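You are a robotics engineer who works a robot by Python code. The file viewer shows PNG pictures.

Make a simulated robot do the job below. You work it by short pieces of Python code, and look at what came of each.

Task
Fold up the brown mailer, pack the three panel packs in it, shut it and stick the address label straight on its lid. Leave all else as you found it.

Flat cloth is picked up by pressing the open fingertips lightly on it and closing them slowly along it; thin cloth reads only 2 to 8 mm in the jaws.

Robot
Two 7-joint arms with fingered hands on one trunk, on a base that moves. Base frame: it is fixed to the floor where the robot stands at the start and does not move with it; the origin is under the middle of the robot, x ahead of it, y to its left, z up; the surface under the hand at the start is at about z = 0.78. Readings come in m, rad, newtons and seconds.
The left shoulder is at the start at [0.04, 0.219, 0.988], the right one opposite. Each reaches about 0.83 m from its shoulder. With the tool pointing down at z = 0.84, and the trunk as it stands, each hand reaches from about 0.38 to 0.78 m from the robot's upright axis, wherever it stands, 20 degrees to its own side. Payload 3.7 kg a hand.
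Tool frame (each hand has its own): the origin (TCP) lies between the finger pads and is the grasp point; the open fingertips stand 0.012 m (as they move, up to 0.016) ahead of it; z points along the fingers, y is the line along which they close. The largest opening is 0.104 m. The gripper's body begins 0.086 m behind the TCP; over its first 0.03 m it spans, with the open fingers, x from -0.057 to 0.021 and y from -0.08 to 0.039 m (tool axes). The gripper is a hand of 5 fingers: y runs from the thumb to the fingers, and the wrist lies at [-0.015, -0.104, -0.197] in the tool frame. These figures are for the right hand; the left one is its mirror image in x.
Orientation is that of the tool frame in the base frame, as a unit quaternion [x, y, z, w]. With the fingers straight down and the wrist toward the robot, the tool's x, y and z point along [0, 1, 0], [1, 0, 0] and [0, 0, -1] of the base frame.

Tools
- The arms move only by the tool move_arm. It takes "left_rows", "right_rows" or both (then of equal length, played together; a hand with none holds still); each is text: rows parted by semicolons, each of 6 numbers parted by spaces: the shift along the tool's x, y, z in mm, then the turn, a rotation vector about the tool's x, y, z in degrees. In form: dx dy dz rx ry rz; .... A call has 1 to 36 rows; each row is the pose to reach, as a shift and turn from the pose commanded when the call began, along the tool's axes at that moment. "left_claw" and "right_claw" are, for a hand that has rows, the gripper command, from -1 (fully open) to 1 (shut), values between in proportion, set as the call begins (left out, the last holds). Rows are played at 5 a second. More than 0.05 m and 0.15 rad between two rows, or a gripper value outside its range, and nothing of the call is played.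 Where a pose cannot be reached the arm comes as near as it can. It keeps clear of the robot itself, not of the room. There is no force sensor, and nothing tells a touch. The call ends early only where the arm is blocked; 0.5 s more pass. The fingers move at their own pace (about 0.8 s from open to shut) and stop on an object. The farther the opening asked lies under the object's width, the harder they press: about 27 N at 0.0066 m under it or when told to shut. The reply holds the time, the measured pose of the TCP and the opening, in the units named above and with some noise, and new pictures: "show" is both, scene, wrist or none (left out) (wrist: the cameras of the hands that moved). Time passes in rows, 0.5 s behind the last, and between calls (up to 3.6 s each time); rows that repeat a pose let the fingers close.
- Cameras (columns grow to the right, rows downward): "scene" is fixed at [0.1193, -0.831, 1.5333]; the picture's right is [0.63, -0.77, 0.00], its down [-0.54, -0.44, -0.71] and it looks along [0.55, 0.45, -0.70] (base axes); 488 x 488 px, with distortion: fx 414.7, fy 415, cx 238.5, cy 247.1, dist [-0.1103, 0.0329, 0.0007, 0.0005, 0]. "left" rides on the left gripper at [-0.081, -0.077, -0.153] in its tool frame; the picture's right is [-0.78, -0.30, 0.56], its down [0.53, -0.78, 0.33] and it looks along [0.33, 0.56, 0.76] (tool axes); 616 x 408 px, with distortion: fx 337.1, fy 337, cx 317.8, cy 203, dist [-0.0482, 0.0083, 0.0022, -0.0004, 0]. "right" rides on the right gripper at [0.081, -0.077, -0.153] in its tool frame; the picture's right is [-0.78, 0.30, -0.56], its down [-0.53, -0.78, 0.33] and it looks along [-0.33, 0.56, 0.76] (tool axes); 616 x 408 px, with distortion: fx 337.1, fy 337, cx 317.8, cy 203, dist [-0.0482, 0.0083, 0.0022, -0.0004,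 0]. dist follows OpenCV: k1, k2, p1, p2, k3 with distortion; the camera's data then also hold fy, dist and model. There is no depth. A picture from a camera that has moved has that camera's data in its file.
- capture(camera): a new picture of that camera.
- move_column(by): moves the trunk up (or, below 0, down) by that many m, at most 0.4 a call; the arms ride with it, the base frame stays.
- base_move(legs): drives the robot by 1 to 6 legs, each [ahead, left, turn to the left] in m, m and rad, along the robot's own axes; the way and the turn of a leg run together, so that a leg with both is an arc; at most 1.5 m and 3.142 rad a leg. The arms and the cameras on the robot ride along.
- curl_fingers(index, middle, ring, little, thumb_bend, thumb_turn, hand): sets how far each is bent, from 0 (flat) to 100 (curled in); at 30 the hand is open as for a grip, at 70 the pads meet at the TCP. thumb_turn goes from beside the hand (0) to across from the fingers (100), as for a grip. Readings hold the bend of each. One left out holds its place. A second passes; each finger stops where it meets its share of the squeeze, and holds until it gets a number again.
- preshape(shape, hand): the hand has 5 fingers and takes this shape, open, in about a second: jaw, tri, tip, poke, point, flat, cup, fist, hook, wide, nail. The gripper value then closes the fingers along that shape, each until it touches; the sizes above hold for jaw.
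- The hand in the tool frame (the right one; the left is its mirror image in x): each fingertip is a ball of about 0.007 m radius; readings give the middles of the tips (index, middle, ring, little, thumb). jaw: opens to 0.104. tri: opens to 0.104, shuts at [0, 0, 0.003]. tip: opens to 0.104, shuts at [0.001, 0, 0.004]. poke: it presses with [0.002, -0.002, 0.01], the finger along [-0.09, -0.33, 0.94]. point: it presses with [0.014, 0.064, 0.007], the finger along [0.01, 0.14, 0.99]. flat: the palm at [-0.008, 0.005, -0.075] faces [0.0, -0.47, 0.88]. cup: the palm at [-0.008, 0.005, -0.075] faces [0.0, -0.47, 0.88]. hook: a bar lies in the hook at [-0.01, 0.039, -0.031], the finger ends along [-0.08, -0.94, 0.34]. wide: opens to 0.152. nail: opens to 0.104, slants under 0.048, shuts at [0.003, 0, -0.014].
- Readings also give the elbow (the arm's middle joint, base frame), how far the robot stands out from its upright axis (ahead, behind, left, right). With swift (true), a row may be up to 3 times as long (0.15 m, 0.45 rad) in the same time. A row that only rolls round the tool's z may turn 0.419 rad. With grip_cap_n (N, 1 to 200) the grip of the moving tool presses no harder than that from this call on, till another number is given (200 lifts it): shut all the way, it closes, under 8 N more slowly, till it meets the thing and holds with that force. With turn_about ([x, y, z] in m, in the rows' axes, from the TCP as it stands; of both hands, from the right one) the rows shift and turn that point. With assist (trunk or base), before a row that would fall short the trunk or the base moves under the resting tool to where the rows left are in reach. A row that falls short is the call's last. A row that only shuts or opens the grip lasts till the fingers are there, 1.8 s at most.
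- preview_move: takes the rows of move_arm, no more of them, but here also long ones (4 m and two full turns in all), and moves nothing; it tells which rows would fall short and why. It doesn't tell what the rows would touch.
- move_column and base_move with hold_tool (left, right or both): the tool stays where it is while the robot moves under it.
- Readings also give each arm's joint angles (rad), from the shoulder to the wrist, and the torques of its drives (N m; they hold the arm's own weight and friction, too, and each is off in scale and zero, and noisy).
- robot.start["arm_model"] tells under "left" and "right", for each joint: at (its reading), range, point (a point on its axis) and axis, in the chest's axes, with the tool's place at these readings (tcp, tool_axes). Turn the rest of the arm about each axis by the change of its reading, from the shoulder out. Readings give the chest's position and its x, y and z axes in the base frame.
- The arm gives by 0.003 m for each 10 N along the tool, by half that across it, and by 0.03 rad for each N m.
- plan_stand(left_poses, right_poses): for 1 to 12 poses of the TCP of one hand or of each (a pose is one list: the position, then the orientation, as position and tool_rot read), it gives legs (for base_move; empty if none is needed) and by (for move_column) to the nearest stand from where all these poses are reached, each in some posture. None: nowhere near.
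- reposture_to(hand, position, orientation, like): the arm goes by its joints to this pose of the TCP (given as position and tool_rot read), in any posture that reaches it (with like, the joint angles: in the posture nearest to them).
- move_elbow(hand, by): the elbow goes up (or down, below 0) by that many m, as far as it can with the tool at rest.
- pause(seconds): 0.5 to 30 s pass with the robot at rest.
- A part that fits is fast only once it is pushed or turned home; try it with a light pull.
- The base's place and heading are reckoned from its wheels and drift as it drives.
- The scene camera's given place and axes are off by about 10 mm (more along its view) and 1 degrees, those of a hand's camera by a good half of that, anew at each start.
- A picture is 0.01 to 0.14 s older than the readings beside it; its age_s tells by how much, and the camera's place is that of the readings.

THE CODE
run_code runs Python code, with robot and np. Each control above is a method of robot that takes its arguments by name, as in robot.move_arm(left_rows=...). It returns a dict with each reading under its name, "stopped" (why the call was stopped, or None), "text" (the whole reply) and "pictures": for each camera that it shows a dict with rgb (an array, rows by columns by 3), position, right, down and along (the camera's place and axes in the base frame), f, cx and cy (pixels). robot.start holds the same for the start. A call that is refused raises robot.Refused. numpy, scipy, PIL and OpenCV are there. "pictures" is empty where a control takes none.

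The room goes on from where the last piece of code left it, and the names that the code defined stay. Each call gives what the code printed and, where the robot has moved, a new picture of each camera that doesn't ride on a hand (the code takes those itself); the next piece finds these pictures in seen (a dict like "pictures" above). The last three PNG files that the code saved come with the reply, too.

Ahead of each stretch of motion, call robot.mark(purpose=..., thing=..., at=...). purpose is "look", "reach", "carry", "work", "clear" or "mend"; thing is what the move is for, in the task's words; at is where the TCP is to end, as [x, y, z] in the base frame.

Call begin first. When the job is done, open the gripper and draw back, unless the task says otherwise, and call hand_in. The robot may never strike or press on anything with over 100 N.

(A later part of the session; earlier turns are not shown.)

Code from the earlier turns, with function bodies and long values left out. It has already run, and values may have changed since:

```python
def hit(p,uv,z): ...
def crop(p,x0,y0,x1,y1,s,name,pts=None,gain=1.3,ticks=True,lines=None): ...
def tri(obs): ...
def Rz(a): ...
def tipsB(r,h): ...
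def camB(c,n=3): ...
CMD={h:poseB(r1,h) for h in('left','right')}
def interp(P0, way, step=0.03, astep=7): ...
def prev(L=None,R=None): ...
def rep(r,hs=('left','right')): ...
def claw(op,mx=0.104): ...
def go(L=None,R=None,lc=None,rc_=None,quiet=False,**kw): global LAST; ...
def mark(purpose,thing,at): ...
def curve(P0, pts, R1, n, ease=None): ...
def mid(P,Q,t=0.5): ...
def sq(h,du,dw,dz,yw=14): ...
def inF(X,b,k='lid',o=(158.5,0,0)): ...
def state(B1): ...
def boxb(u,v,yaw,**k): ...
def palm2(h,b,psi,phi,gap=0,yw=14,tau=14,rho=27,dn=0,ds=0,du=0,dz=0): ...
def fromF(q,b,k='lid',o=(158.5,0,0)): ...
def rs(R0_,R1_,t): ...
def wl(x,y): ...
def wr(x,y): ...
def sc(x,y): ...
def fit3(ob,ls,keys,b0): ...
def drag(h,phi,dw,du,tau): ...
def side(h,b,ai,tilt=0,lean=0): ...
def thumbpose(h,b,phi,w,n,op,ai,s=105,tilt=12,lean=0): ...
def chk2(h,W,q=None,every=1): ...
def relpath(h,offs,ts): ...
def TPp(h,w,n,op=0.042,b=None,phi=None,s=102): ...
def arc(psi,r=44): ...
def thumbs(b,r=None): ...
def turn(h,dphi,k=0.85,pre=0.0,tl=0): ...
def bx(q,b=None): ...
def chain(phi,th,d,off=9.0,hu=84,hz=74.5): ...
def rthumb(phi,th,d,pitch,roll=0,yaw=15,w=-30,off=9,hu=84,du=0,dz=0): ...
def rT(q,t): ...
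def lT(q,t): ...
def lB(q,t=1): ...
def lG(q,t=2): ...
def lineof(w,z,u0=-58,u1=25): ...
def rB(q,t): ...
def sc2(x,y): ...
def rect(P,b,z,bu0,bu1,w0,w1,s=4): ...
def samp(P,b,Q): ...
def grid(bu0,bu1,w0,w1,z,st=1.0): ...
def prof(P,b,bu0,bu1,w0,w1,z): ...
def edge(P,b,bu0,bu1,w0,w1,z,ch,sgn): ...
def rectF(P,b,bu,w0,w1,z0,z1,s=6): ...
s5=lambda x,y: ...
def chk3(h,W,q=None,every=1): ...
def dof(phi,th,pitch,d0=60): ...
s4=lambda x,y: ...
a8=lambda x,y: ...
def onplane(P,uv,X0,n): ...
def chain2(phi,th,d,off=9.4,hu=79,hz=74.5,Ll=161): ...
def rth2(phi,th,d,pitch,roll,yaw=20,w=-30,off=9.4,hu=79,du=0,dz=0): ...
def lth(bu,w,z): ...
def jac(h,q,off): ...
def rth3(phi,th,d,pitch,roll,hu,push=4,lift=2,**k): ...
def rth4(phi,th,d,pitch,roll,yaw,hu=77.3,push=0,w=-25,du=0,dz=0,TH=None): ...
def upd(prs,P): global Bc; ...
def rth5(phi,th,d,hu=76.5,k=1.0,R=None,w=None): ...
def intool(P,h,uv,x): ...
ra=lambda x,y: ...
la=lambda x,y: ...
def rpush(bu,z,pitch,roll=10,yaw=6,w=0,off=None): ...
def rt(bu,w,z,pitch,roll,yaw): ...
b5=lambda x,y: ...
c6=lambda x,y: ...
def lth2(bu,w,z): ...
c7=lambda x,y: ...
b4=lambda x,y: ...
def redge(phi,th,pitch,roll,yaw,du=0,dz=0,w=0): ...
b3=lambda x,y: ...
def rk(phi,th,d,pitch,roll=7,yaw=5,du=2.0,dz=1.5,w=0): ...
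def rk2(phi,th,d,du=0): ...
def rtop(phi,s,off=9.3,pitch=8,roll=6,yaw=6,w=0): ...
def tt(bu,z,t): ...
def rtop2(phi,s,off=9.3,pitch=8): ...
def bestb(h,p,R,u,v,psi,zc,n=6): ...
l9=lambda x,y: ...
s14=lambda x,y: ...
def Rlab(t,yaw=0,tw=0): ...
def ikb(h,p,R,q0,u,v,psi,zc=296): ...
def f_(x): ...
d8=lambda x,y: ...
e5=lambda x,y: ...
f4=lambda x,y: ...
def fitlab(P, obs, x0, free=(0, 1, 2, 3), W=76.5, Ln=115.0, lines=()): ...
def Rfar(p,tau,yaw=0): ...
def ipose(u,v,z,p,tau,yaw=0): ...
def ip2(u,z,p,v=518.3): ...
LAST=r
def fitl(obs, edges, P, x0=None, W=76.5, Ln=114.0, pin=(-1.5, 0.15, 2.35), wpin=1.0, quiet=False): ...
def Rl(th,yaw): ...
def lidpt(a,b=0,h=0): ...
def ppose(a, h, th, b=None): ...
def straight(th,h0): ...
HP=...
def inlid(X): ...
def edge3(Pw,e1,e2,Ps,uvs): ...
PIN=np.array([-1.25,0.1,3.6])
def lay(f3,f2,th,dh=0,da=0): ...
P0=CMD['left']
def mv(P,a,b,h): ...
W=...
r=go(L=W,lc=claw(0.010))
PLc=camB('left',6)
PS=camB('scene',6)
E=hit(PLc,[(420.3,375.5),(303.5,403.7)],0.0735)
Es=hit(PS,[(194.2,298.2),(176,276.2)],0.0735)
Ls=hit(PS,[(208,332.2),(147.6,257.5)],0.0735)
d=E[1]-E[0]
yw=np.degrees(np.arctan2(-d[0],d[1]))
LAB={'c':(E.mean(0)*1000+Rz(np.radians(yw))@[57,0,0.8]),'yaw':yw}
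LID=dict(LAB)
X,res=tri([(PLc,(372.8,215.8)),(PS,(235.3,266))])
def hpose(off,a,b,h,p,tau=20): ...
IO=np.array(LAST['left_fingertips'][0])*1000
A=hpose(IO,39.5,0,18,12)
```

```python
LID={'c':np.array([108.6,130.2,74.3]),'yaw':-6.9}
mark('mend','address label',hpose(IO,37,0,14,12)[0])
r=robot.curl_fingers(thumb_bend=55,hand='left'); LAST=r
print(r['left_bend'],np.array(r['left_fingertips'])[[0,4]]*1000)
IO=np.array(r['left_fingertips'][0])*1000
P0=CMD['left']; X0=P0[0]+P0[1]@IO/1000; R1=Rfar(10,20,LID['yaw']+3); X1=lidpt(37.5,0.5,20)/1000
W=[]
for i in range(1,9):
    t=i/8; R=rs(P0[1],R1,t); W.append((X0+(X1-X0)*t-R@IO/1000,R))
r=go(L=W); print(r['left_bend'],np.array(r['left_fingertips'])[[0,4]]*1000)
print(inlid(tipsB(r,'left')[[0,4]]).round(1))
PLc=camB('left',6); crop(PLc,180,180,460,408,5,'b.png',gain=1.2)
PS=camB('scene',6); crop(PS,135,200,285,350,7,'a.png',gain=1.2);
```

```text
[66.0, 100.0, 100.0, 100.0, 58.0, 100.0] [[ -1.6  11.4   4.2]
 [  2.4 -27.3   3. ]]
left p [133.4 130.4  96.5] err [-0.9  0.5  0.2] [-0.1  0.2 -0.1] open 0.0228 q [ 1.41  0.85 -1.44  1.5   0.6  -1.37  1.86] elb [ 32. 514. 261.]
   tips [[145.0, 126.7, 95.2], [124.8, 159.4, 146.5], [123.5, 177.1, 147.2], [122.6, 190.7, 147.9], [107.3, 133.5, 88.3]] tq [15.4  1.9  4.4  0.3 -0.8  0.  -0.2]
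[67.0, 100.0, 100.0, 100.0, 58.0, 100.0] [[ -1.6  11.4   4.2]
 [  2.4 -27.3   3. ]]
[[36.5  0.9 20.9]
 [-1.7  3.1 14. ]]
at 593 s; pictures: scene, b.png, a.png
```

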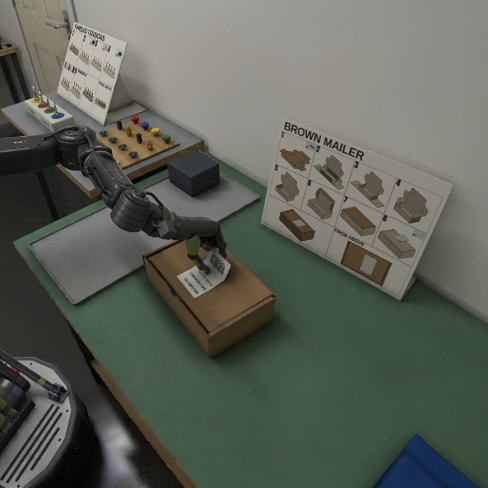

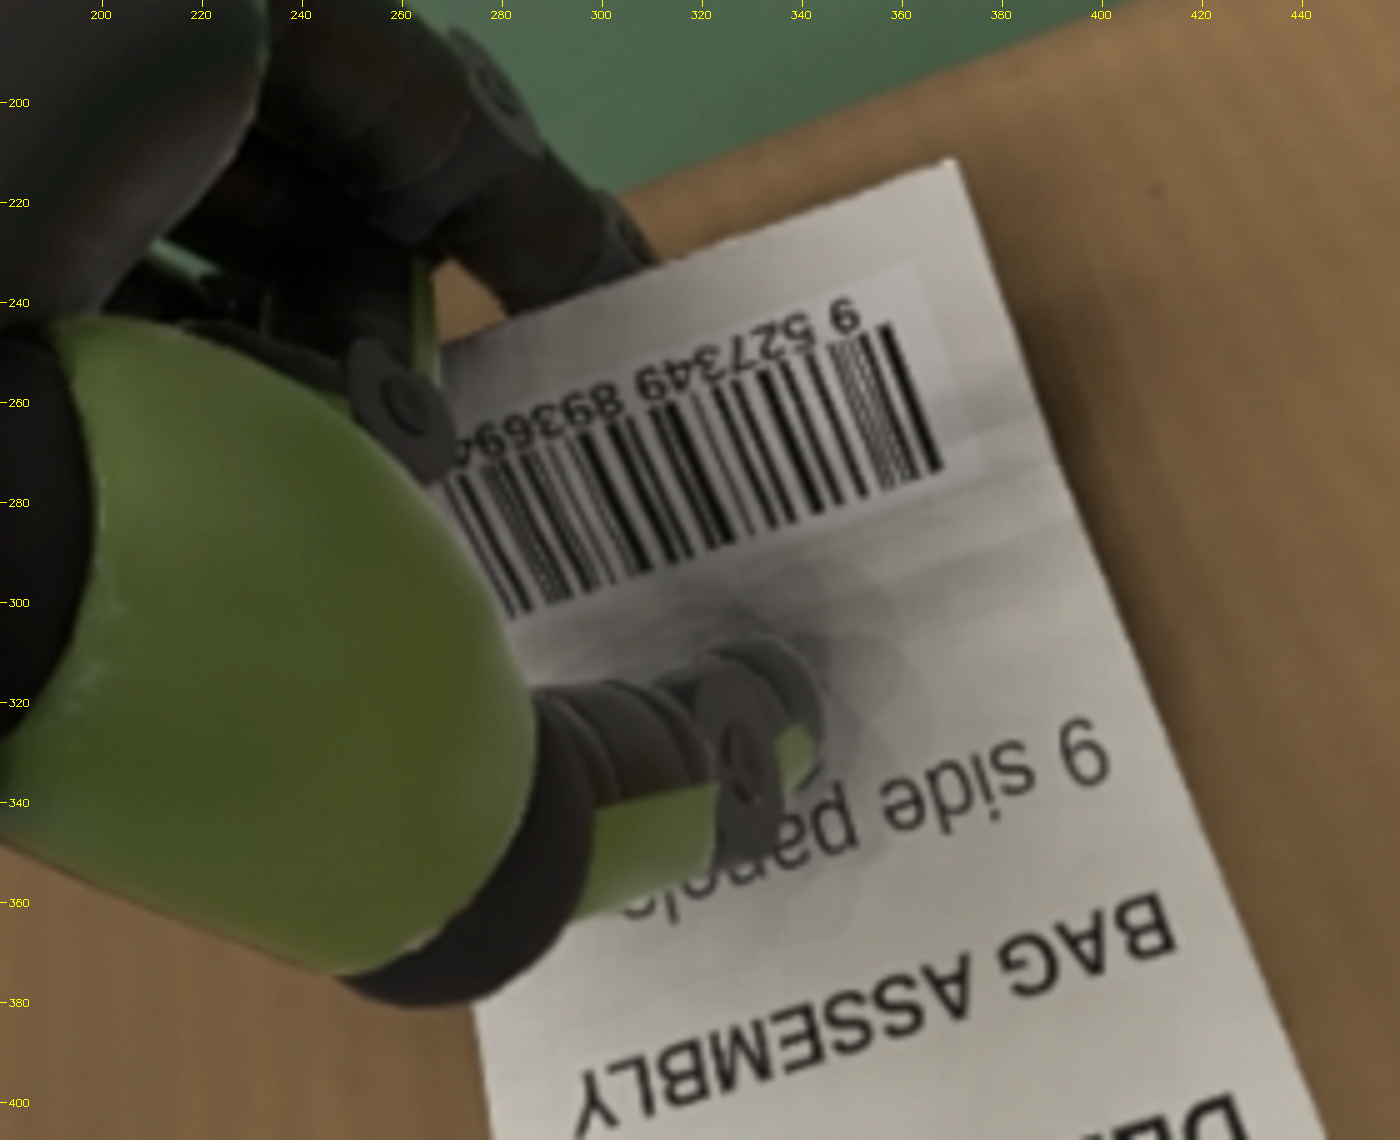

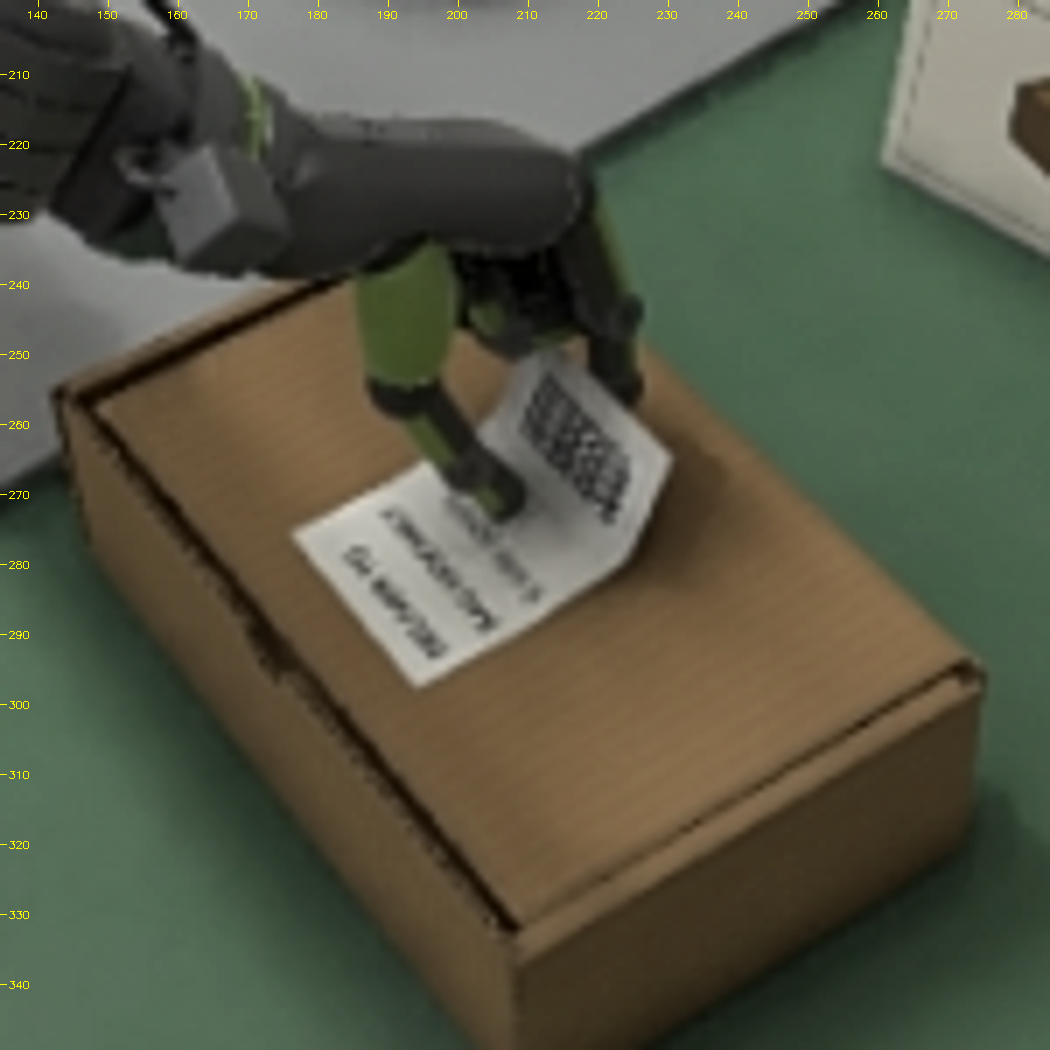

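```python
TO=np.array(LAST['left_fingertips'][4])*1000
P0=CMD['left']; X0=P0[0]+P0[1]@TO/1000; R1=Rfar(15,20,LID['yaw']+3); X1=lidpt(-1,2.5,6.5)/1000
W=[]
for i in range(1,4):
    t=i/3; R=rs(P0[1],R1,t); W.append((X0+(X1-X0)*t-R@TO/1000,R))
W+=[mv(W[-1],0,0,-2.5),mv(W[-1],0,0,-5)]
mark('work','address label',W[-1][0])
r=go(L=W); print(r['left_bend'],np.array(r['left_fingertips'])[[0,4]]*1000)
print(inlid(tipsB(r,'left')[[0,4]]).round(1))
PLc=camB('left',6); crop(PLc,180,180,460,408,5,'b.png',gain=1.2)
PS=camB('scene',6); crop(PS,135,200,285,350,7,'a.png',gain=1.2);
```

```text
left p [131.6 130.7  94.5] err [-1.6  0.8  8.2] [-0.1  0.3 -0. ] open 0.0211 q [ 1.42  0.84 -1.51  1.54  0.51 -1.38  1.92] elb [ 32. 512. 259.]
   tips [[143.3, 126.9, 94.2], [118.8, 159.9, 143.5], [117.5, 177.6, 144.0], [116.5, 191.2, 144.4], [106.7, 132.2, 85.0]] tq [ 9.6  0.4  1.7  0.3  0.6  0.1 -0.3]
[67.0, 100.0, 100.0, 100.0, 58.0, 100.0] [[ -1.6  11.4   4.2]
 [  0.8 -26.6   2.8]]
[[34.8  0.9 19.9]
 [-2.1  1.7 10.7]]
at 594 s; pictures: scene, b.png, a.png
```

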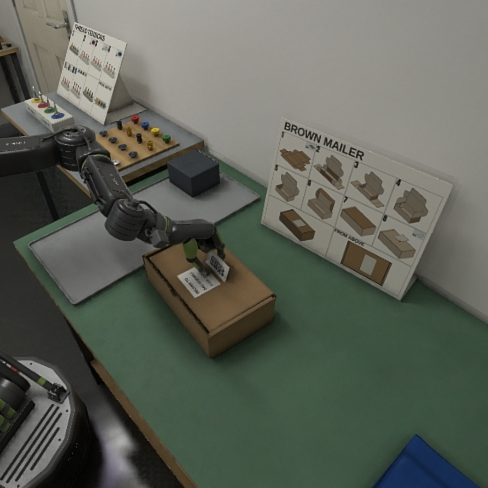

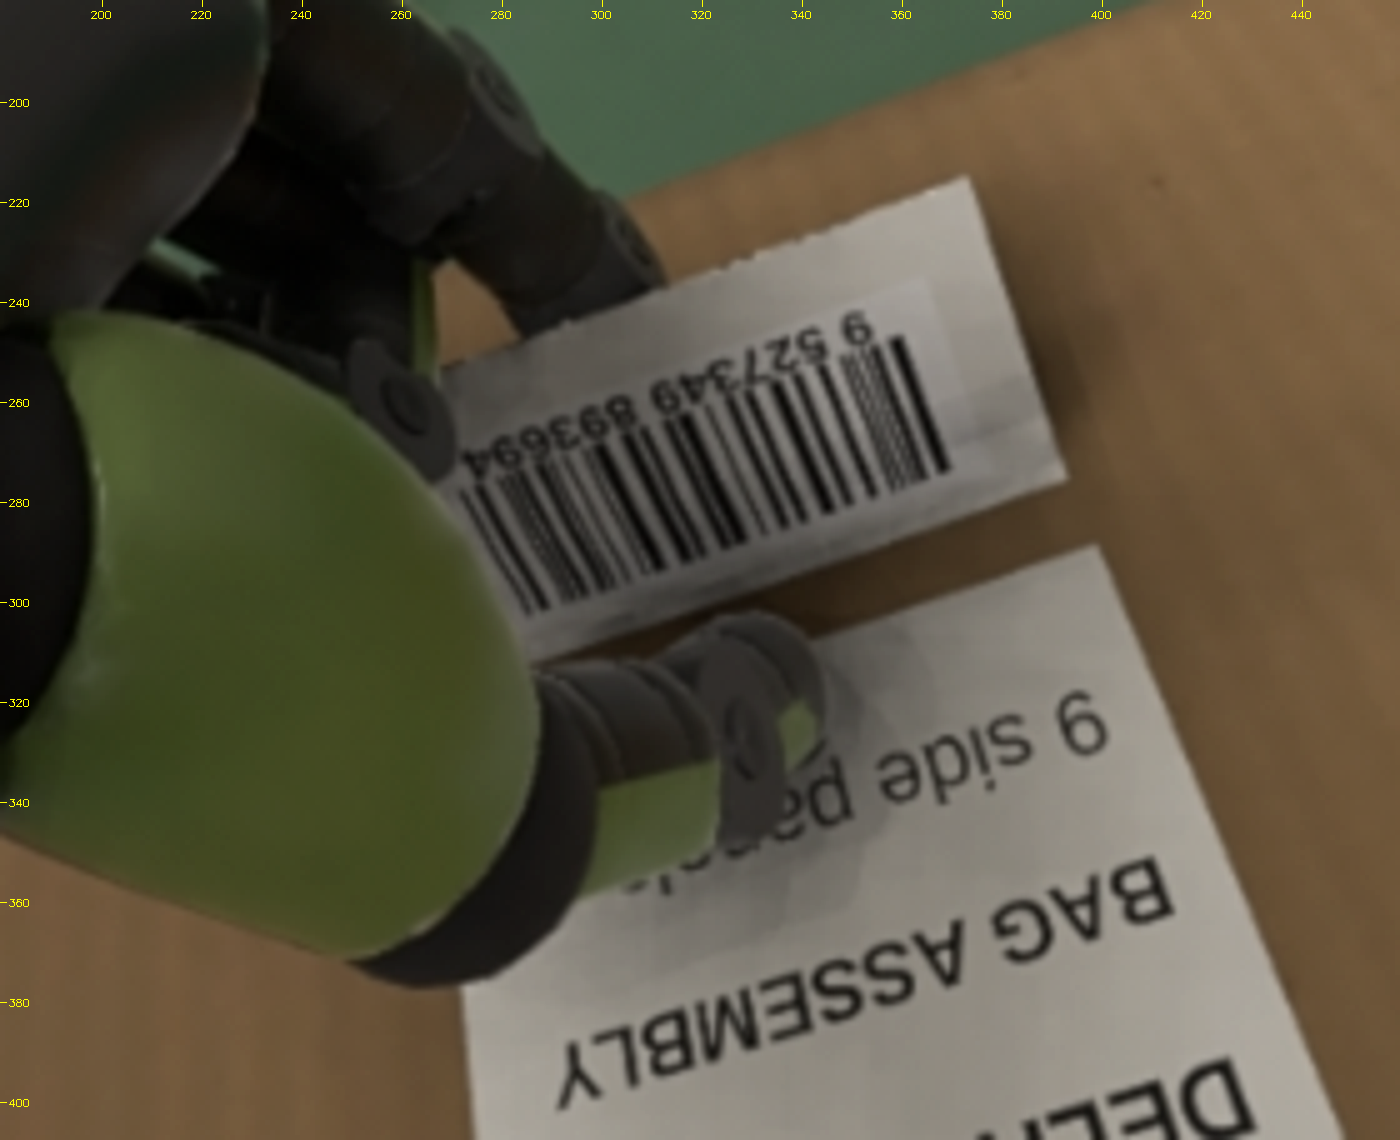

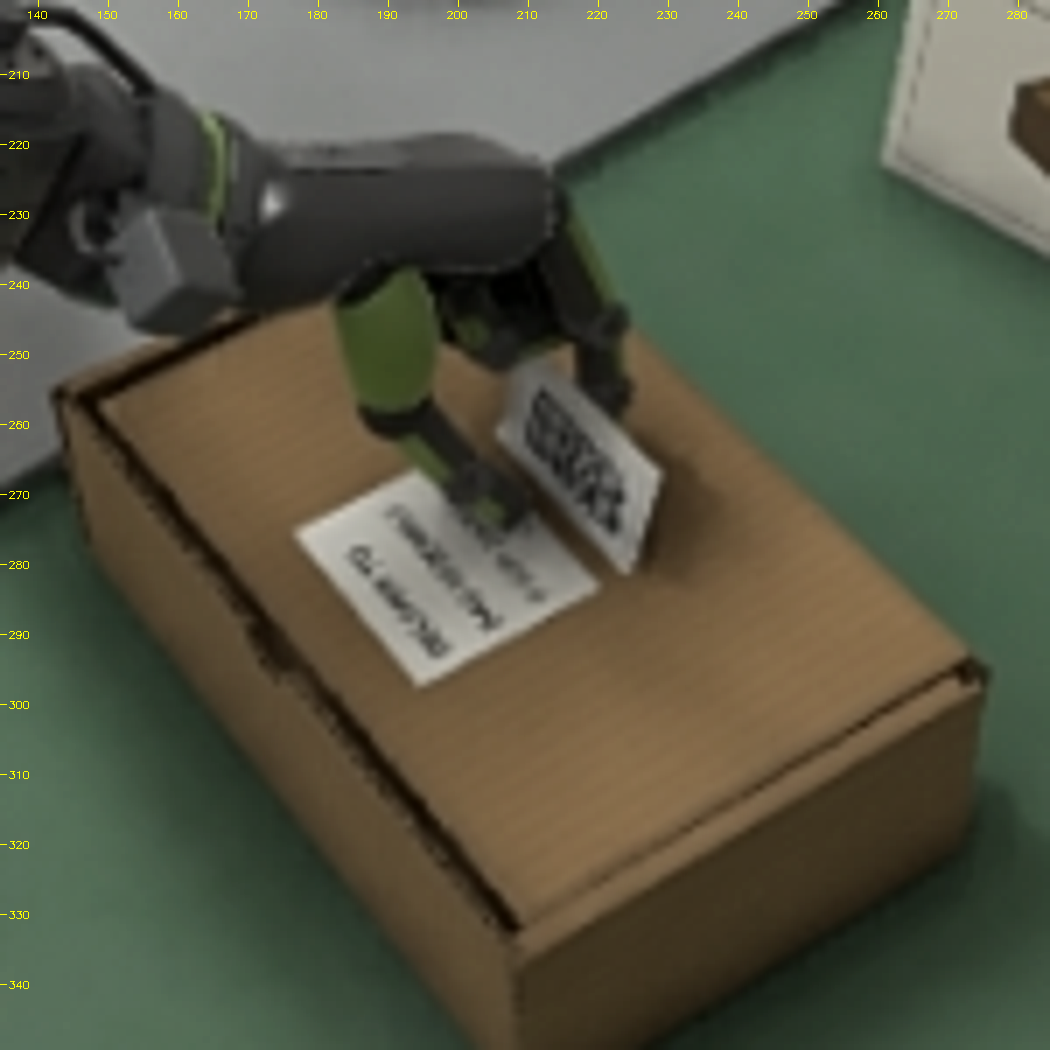

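```python
mark('clear','address label',CMD['left'][0])
r=robot.curl_fingers(index=40,hand='left'); LAST=r
rep(r,['left']); print(r['left_bend'],np.array(r['left_fingertips'])[[0,4]]*1000)
print(inlid(tipsB(r,'left')[[0,4]]).round(1))
PLc=camB('left',6); crop(PLc,180,150,460,408,4.5,'b.png',gain=1.2)
PS=camB('scene',6); crop(PS,135,200,285,350,7,'a.png',gain=1.2);
```

```text
left p [130.9 129.   90.7] err [-2.3 -0.9  4.4] [-0.2  0.2 -0. ] open 0.0351 q [ 1.41  0.84 -1.51  1.54  0.5  -1.38  1.93] elb [ 31. 512. 258.]
   tips [[159.4, 119.7, 95.3], [117.9, 158.3, 139.6], [116.6, 176.0, 140.1], [115.7, 189.5, 140.5], [110.3, 126.2, 84.8]] tq [11.3  1.9  2.3  0.8  0.4 -0.1 -0.3]
[51.0, 100.0, 100.0, 100.0, 59.0, 99.0] [[ -5.8  29.3   5.4]
 [ -3.7 -21.2   1.9]]
[[51.7 -4.3 21. ]
 [ 2.1 -3.8 10.5]]
at 595 s; pictures: scene, b.png, a.png
```

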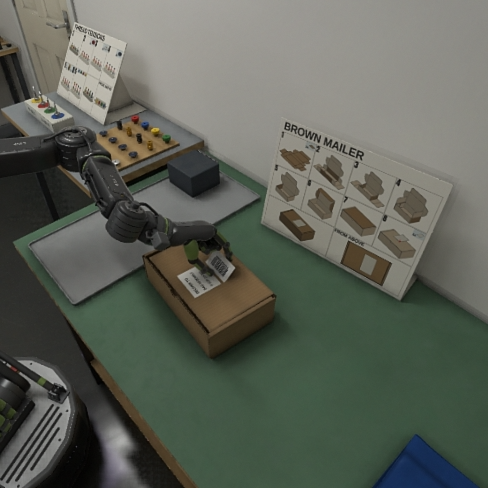

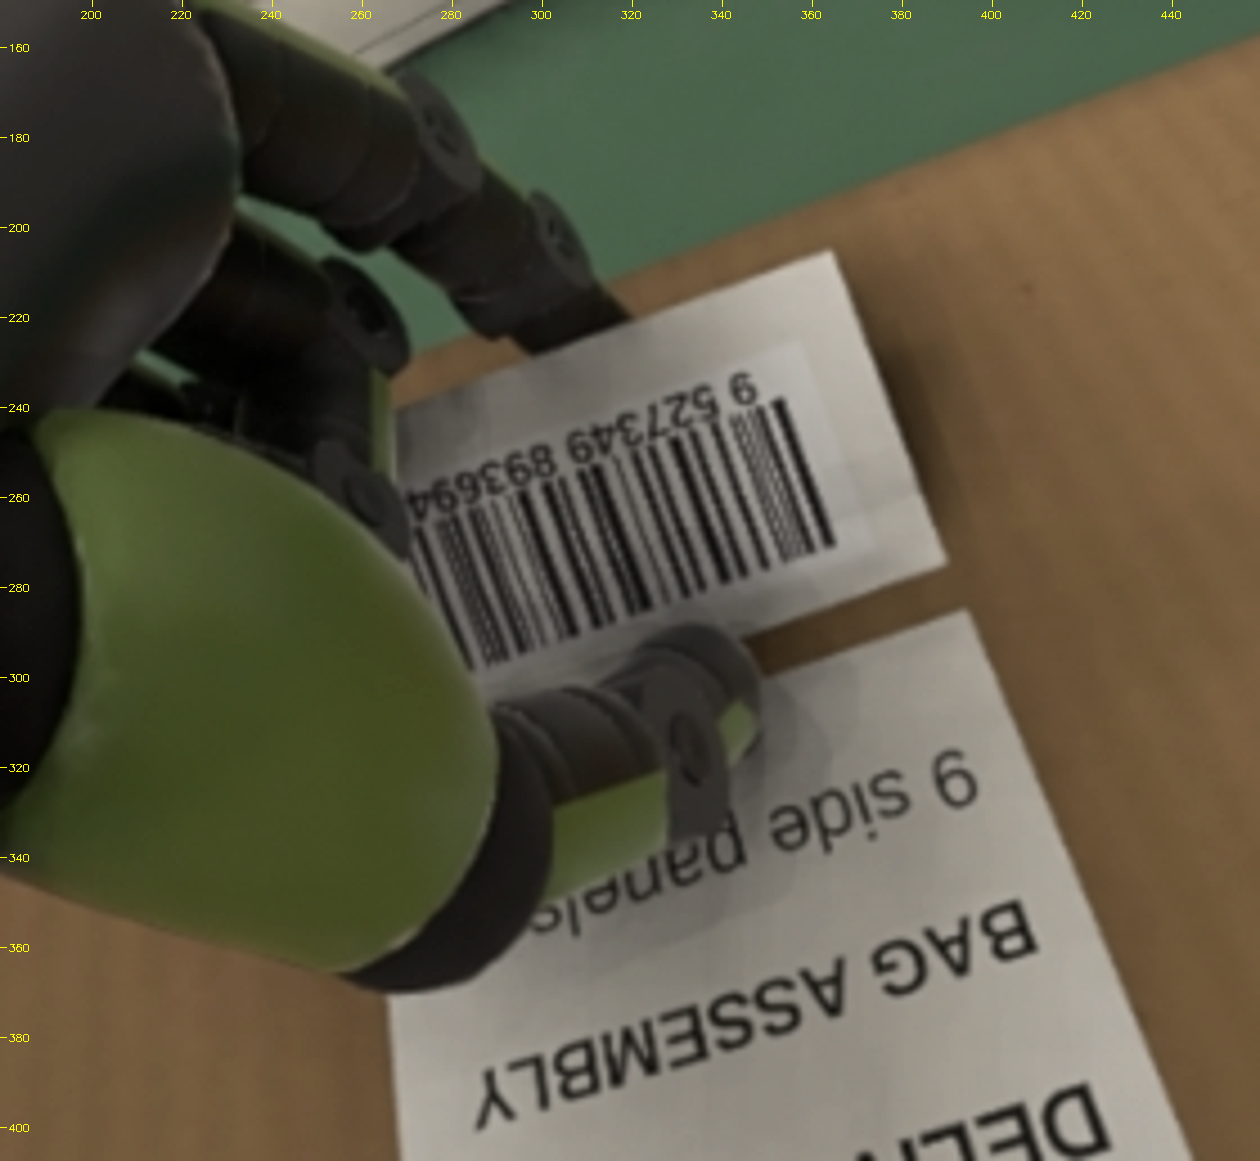

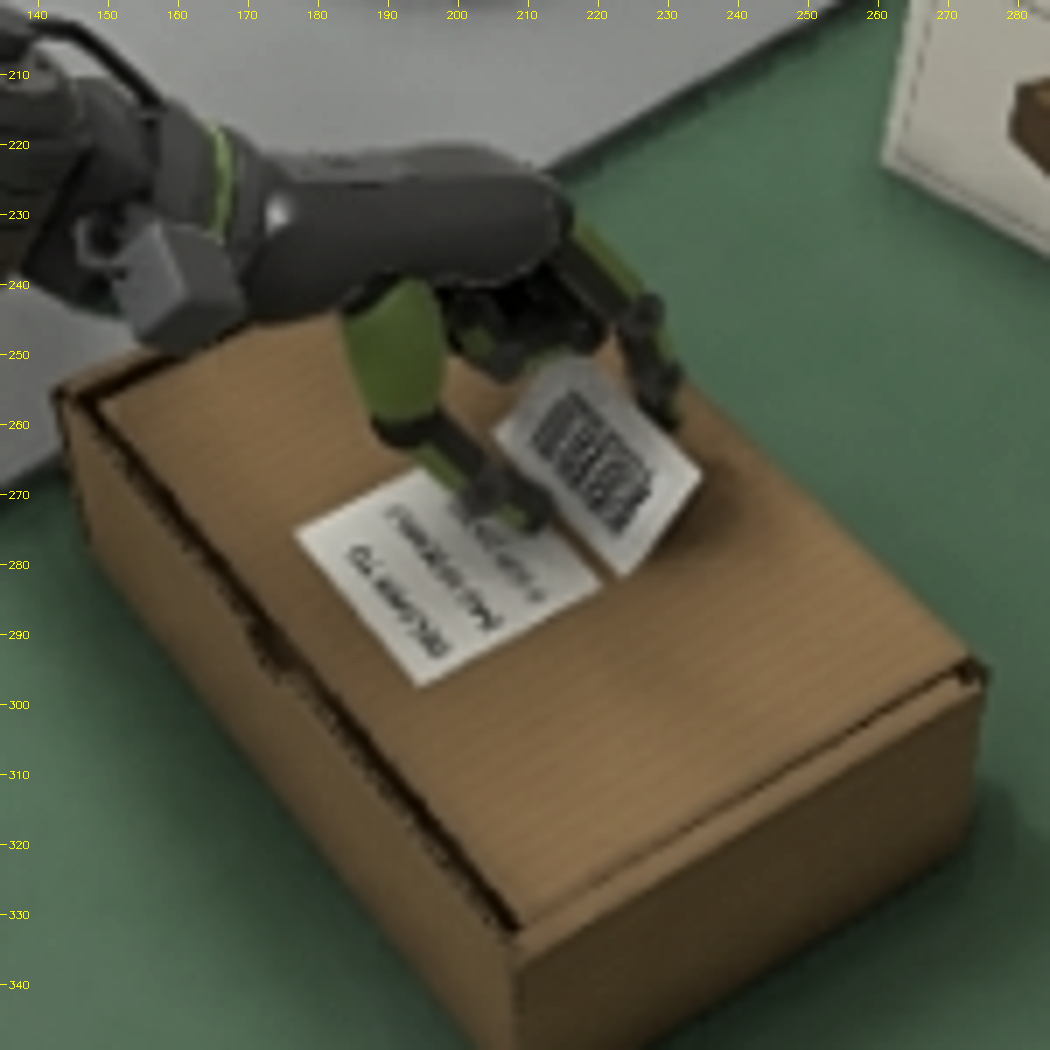

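```python
r=robot.pause(seconds=1.0); LAST=r
rep(r,['left']); print(r['left_bend'],np.array(r['left_fingertips'])[[0,4]]*1000)
print(inlid(tipsB(r,'left')[[0,4]]).round(1))
PLc=camB('left',6); crop(PLc,180,150,460,408,4.5,'b.png',gain=1.2)
PS=camB('scene',6); crop(PS,135,200,285,350,7,'a.png',gain=1.2);
```

```text
left p [130.2 127.4  92.7] err [-3.  -2.4  6.4] [-0.4  0.  -0. ] open 0.056 q [ 1.42  0.84 -1.51  1.54  0.5  -1.38  1.93] elb [ 29. 510. 258.]
   tips [[174.7, 117.6, 103.5], [117.1, 156.9, 141.5], [115.8, 174.6, 141.9], [114.8, 188.1, 142.3], [106.3, 127.8, 83.4]] tq [ 9.2  3.5  1.1 -0.7  0.6 -0.7 -0.5]
[40.0, 100.0, 100.0, 100.0, 50.0, 100.0] [[ -6.   46.3   3.6]
 [ -0.2 -25.5   3.1]]
[[67.1 -4.6 29.2]
 [-2.  -2.7  9.1]]
at 596 s; pictures: scene, b.png, a.png
```

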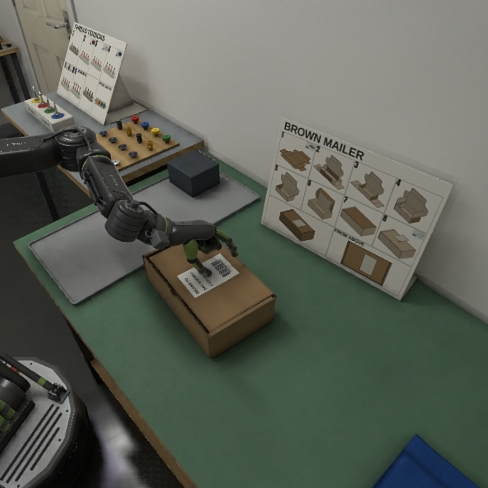

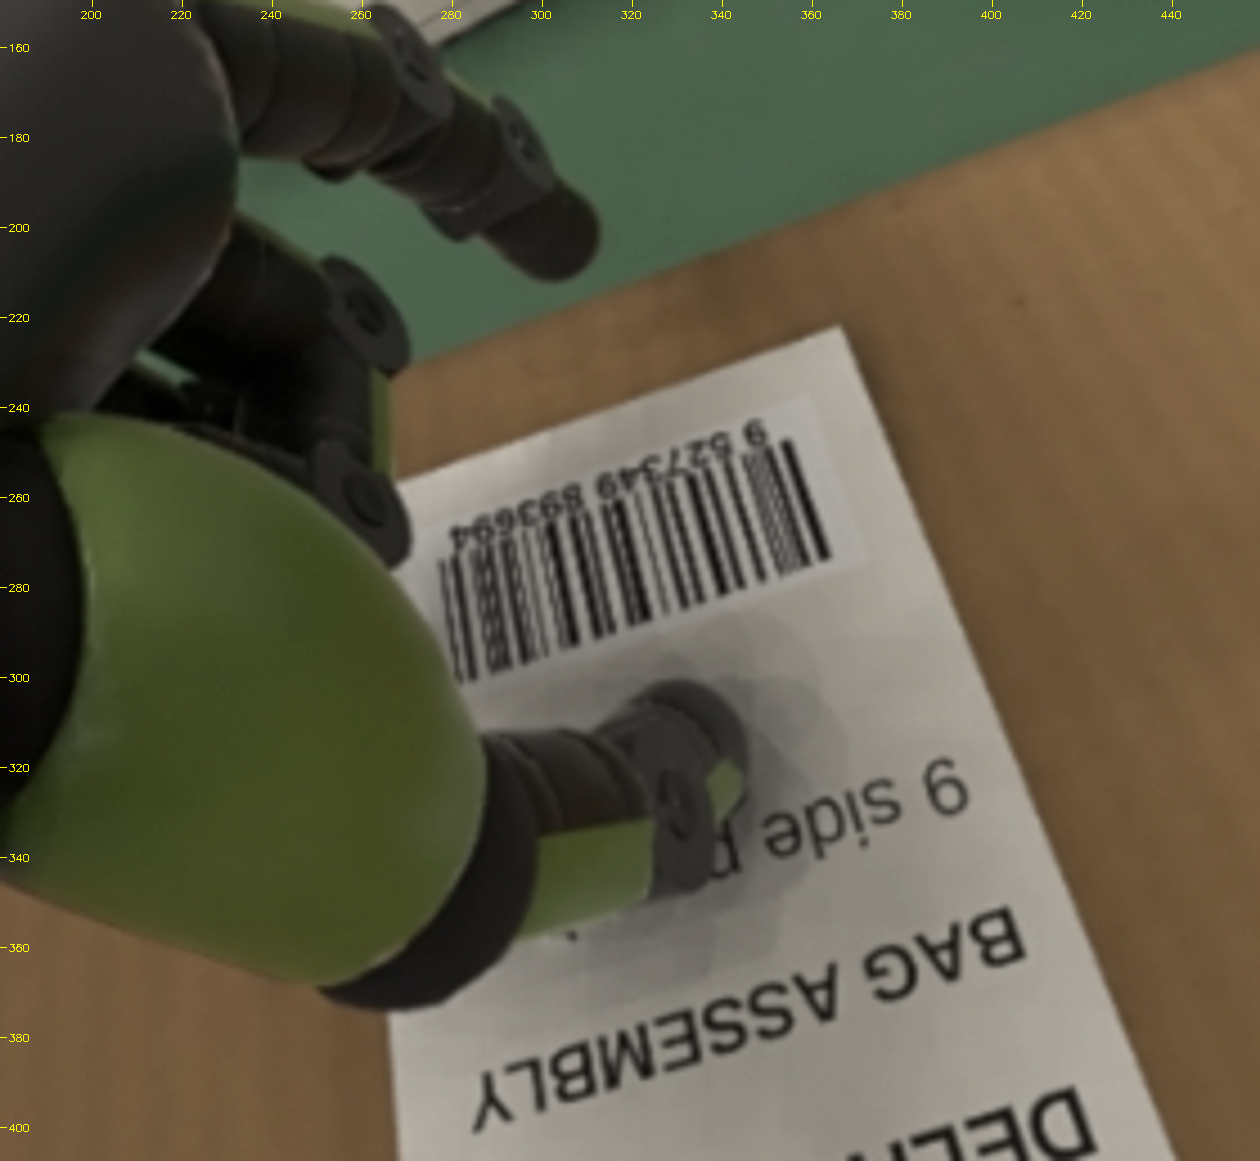

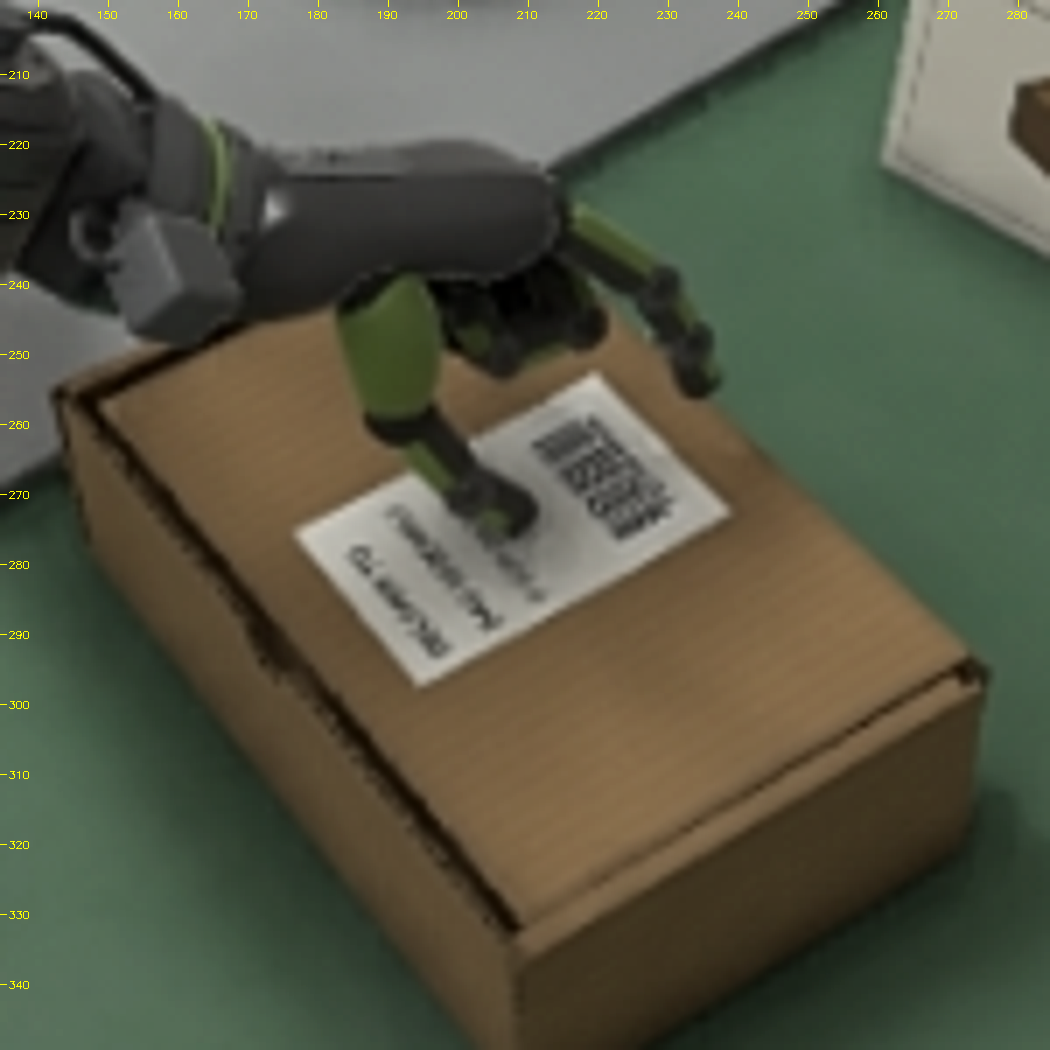

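```python
TO=np.array([1,-26.5,3.0]); RP=CMD['left'][1]
def tpz(a,b,h): return ((lidpt(a,b,h)-RP@TO)/1000,RP)
def hop(f,t):
    f=np.array(f,float); t=np.array(t,float); m=lambda s:f+(t-f)*s
    return [tpz(*f,11),tpz(*m(0.05),17),tpz(*m(0.5),21),tpz(*m(0.95),18),tpz(*t,12),tpz(*t,6.5),tpz(*t,2.5),tpz(*t,2.5)]
W=hop((-2,-1),(41,-21))+hop((41,-21),(41,21))
chk2('left',W,every=8)
mark('work','address label',W[-1][0])
r=go(L=W); print(r['left_bend'],inlid(tipsB(r,'left')[[0,4]]).round(1))
PS=camB('scene',6); crop(PS,135,200,285,350,7,'a.png',gain=1.2);
```

```text
[172. 103.  87.] [ 1.42  0.76 -1.51  1.29  0.52 -1.24  1.83] e 0.0000 m 0.77 elb [ 25. 487. 257.]
  [177. 145.  87.] [ 1.4   0.9  -1.51  1.46  0.52 -1.26  1.86] e 0.0000 m 0.75 elb [ 39. 528. 259.]
 max step 0.11
left p [172.9 145.3  94.9] err [-3.6  0.8  7.5] [-0.1  0.3 -0.1] open 0.056 q [ 1.4   0.9  -1.48  1.47  0.52 -1.27  1.84] elb [ 39. 529. 261.]
   tips [[217.5, 135.3, 105.5], [160.1, 174.6, 143.9], [158.8, 192.3, 144.4], [157.9, 205.8, 144.8], [149.6, 148.2, 86.3]] tq [ 9.7  1.9  1.8 -1.   0.2 -0.  -0.3]
[40.0, 100.0, 100.0, 100.0, 56.0, 100.0] [[107.4  18.2  31.2]
 [ 38.5  22.8  12. ]]
at 600 s; pictures: scene, a.png
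```

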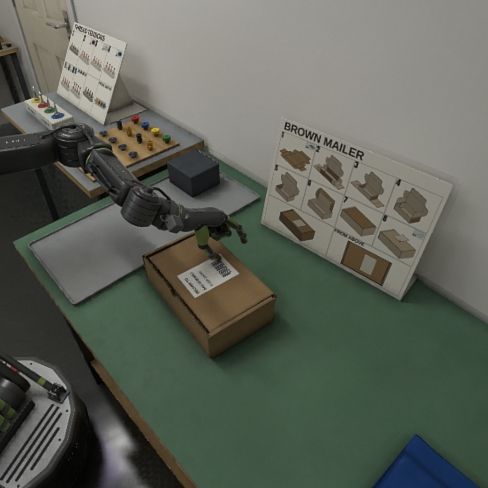

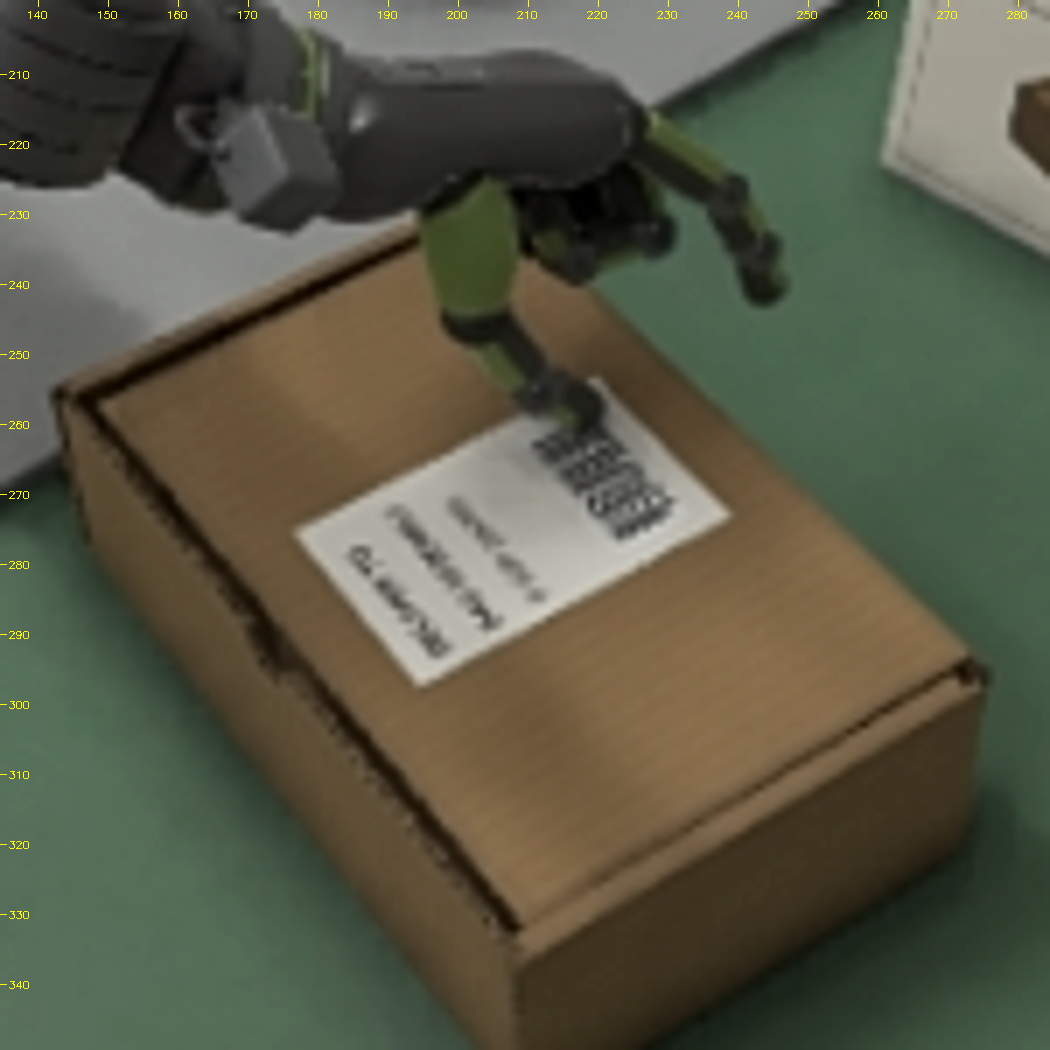

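```python
W=hop((41,21),(-40,21))+hop((-40,21),(-40,-21))
chk2('left',W,every=8)
mark('work','address label',W[-1][0])
r=go(L=W); print(r['left_bend'],inlid(tipsB(r,'left')[[0,4]]).round(1))
PS=camB('scene',6); crop(PS,135,200,285,350,7,'a.png',gain=1.2);
```

```text
[ 96. 154.  86.] [ 1.37  0.88 -1.5   1.72  0.47 -1.49  2.  ] e 0.0000 m 0.51 elb [ 36. 527. 253.]
  [ 91. 113.  86.] [ 1.39  0.75 -1.5   1.56  0.47 -1.47  1.98] e 0.0000 m 0.54 elb [ 23. 488. 251.]
 max step 0.13
left p [ 89.4 110.9  91.2] err [-1.7 -1.6  5.3] [-0.   0.3 -0.1] open 0.0559 q [ 1.38  0.76 -1.48  1.57  0.47 -1.48  1.97] elb [ 23. 490. 250.]
   tips [[133.9, 100.9, 101.7], [76.6, 140.2, 140.2], [75.3, 157.8, 140.7], [74.4, 171.4, 141.2], [66.4, 113.5, 83.0]] tq [11.3  1.9  2.3 -0.8  0.   0.  -0.3]
[40.0, 100.0, 100.0, 100.0, 55.0, 100.0] [[ 28.6 -26.   27.4]
 [-39.9 -21.7   8.7]]
at 603 s; pictures: scene, a.png
```

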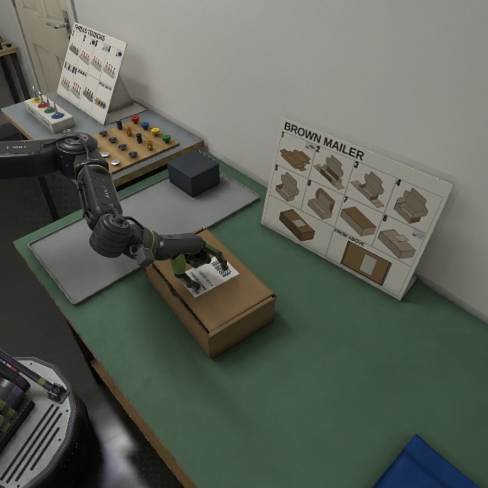

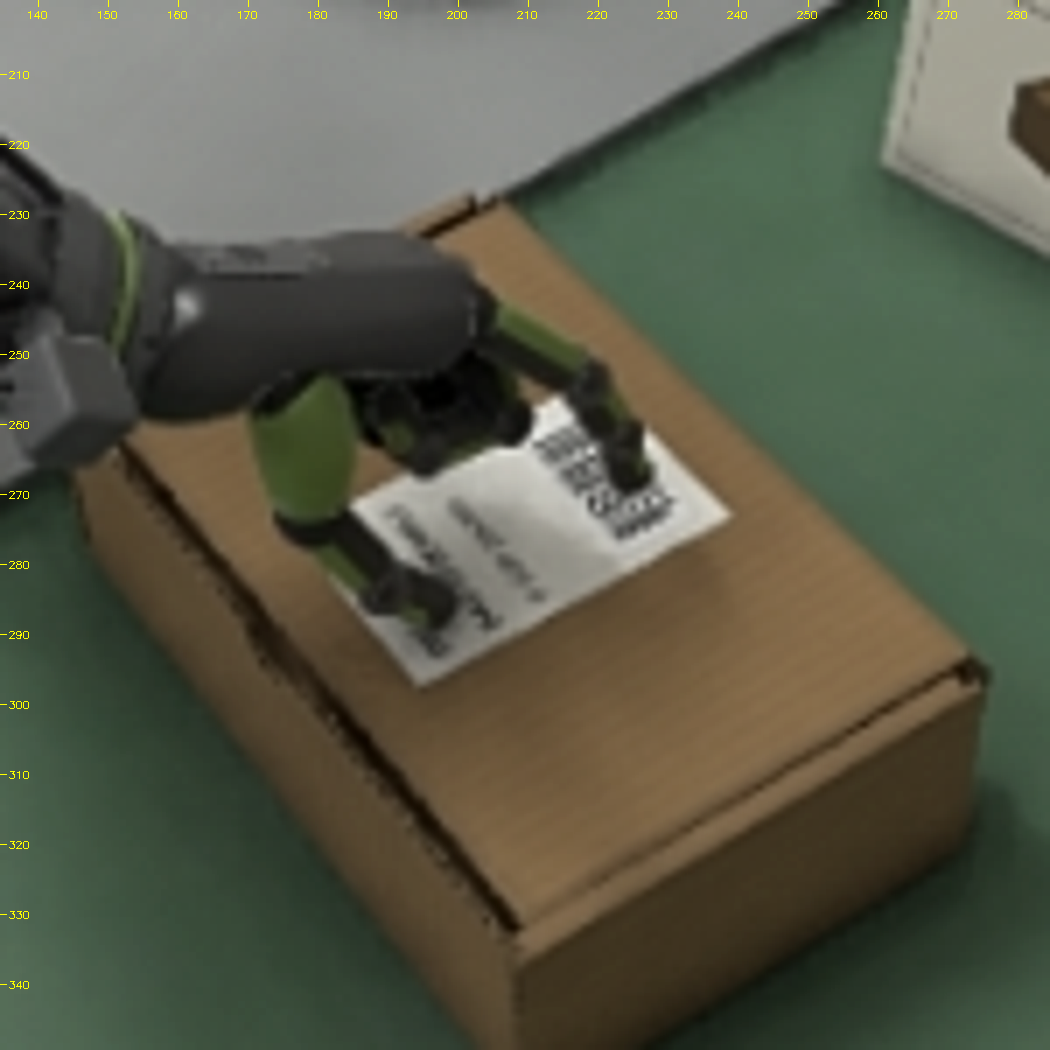

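```python
P0=CMD['left']
Wa=[tpz(-40,-21,11),tpz(-40,-21,22),tpz(-38,-16,42),tpz(-30,0,70),tpz(-20,22,100),tpz(-14,42,120)]
Pe=(np.array([110,360,240])/1000,Rfar(28,20,LID['yaw']))
Wb=curve(Wa[-1],[(Wa[-1][0]*1000+Pe[0]*1000)/2+[0,0,8],Pe[0]*1000],Pe[1],7)
chk2('left',Wa+Wb,every=3); prev(L=Wa+Wb)
```

```text
[ 94. 117. 125.] [ 1.43  0.77 -1.45  1.59  0.51 -1.52  1.92] e 0.0000 m 0.49 elb [ 27. 492. 268.]
  [124. 172. 204.] [ 1.56  0.95 -1.38  1.72  0.63 -1.57  1.77] e 0.0000 m 0.44 elb [ 44. 546. 299.]
  [118. 251. 227.] [ 1.58  1.2  -1.37  2.04  0.61 -1.62  1.77] e 0.0000 m 0.38 elb [ 49. 623. 303.]
  [112. 333. 238.] [ 1.58  1.48 -1.36  2.31  0.58 -1.59  1.74] e 0.0000 m 0.20 elb [ 33. 710. 302.]
  [110. 360. 240.] [ 1.58  1.58 -1.36  2.39  0.56 -1.55  1.73] e 0.0000 m 0.12 elb [ 20. 742. 302.]
 max step 0.11
every row is in reach
left fingertips at the last pose, as now bent (base frame): [[0.632, -0.176, 1.044], [0.576, -0.124, 1.069], [0.579, -0.107, 1.069], [0.58, -0.094, 1.068], [0.575, -0.152, 1.011]]
at 603 s; pictures: scene
```

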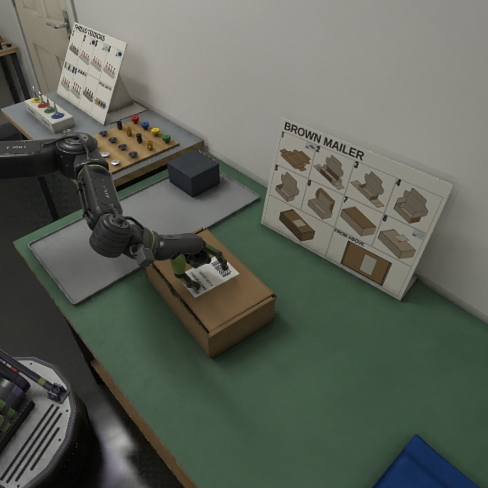

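```python
Pe=(np.array([120,320,245])/1000,Rfar(20,20,LID['yaw']))
mark('clear','brown mailer',Pe[0])
r=go(L=Wa)
PLf=camB('left',6); crop(PLf,0,0,616,408,2.5,'b.png',gain=1.3)
PS=camB('scene',6); crop(PS,135,215,285,365,7,'a.png',gain=1.2);
```

```text
left p [123.5 172.7 203.5] err [-1.   0.8 -0.4] [0.2 0.1 0. ] open 0.0573 q [ 1.58  0.96 -1.41  1.73  0.65 -1.57  1.78] elb [ 45. 548. 302.]
   tips [[168.0, 162.8, 214.1], [110.4, 201.7, 252.6], [109.1, 219.4, 253.2], [108.1, 232.9, 253.7], [98.9, 176.0, 194.6]] tq [13.8  0.   4.3 -0.4 -1.   0.  -0.2]
at 605 s; pictures: scene, b.png, a.png
```

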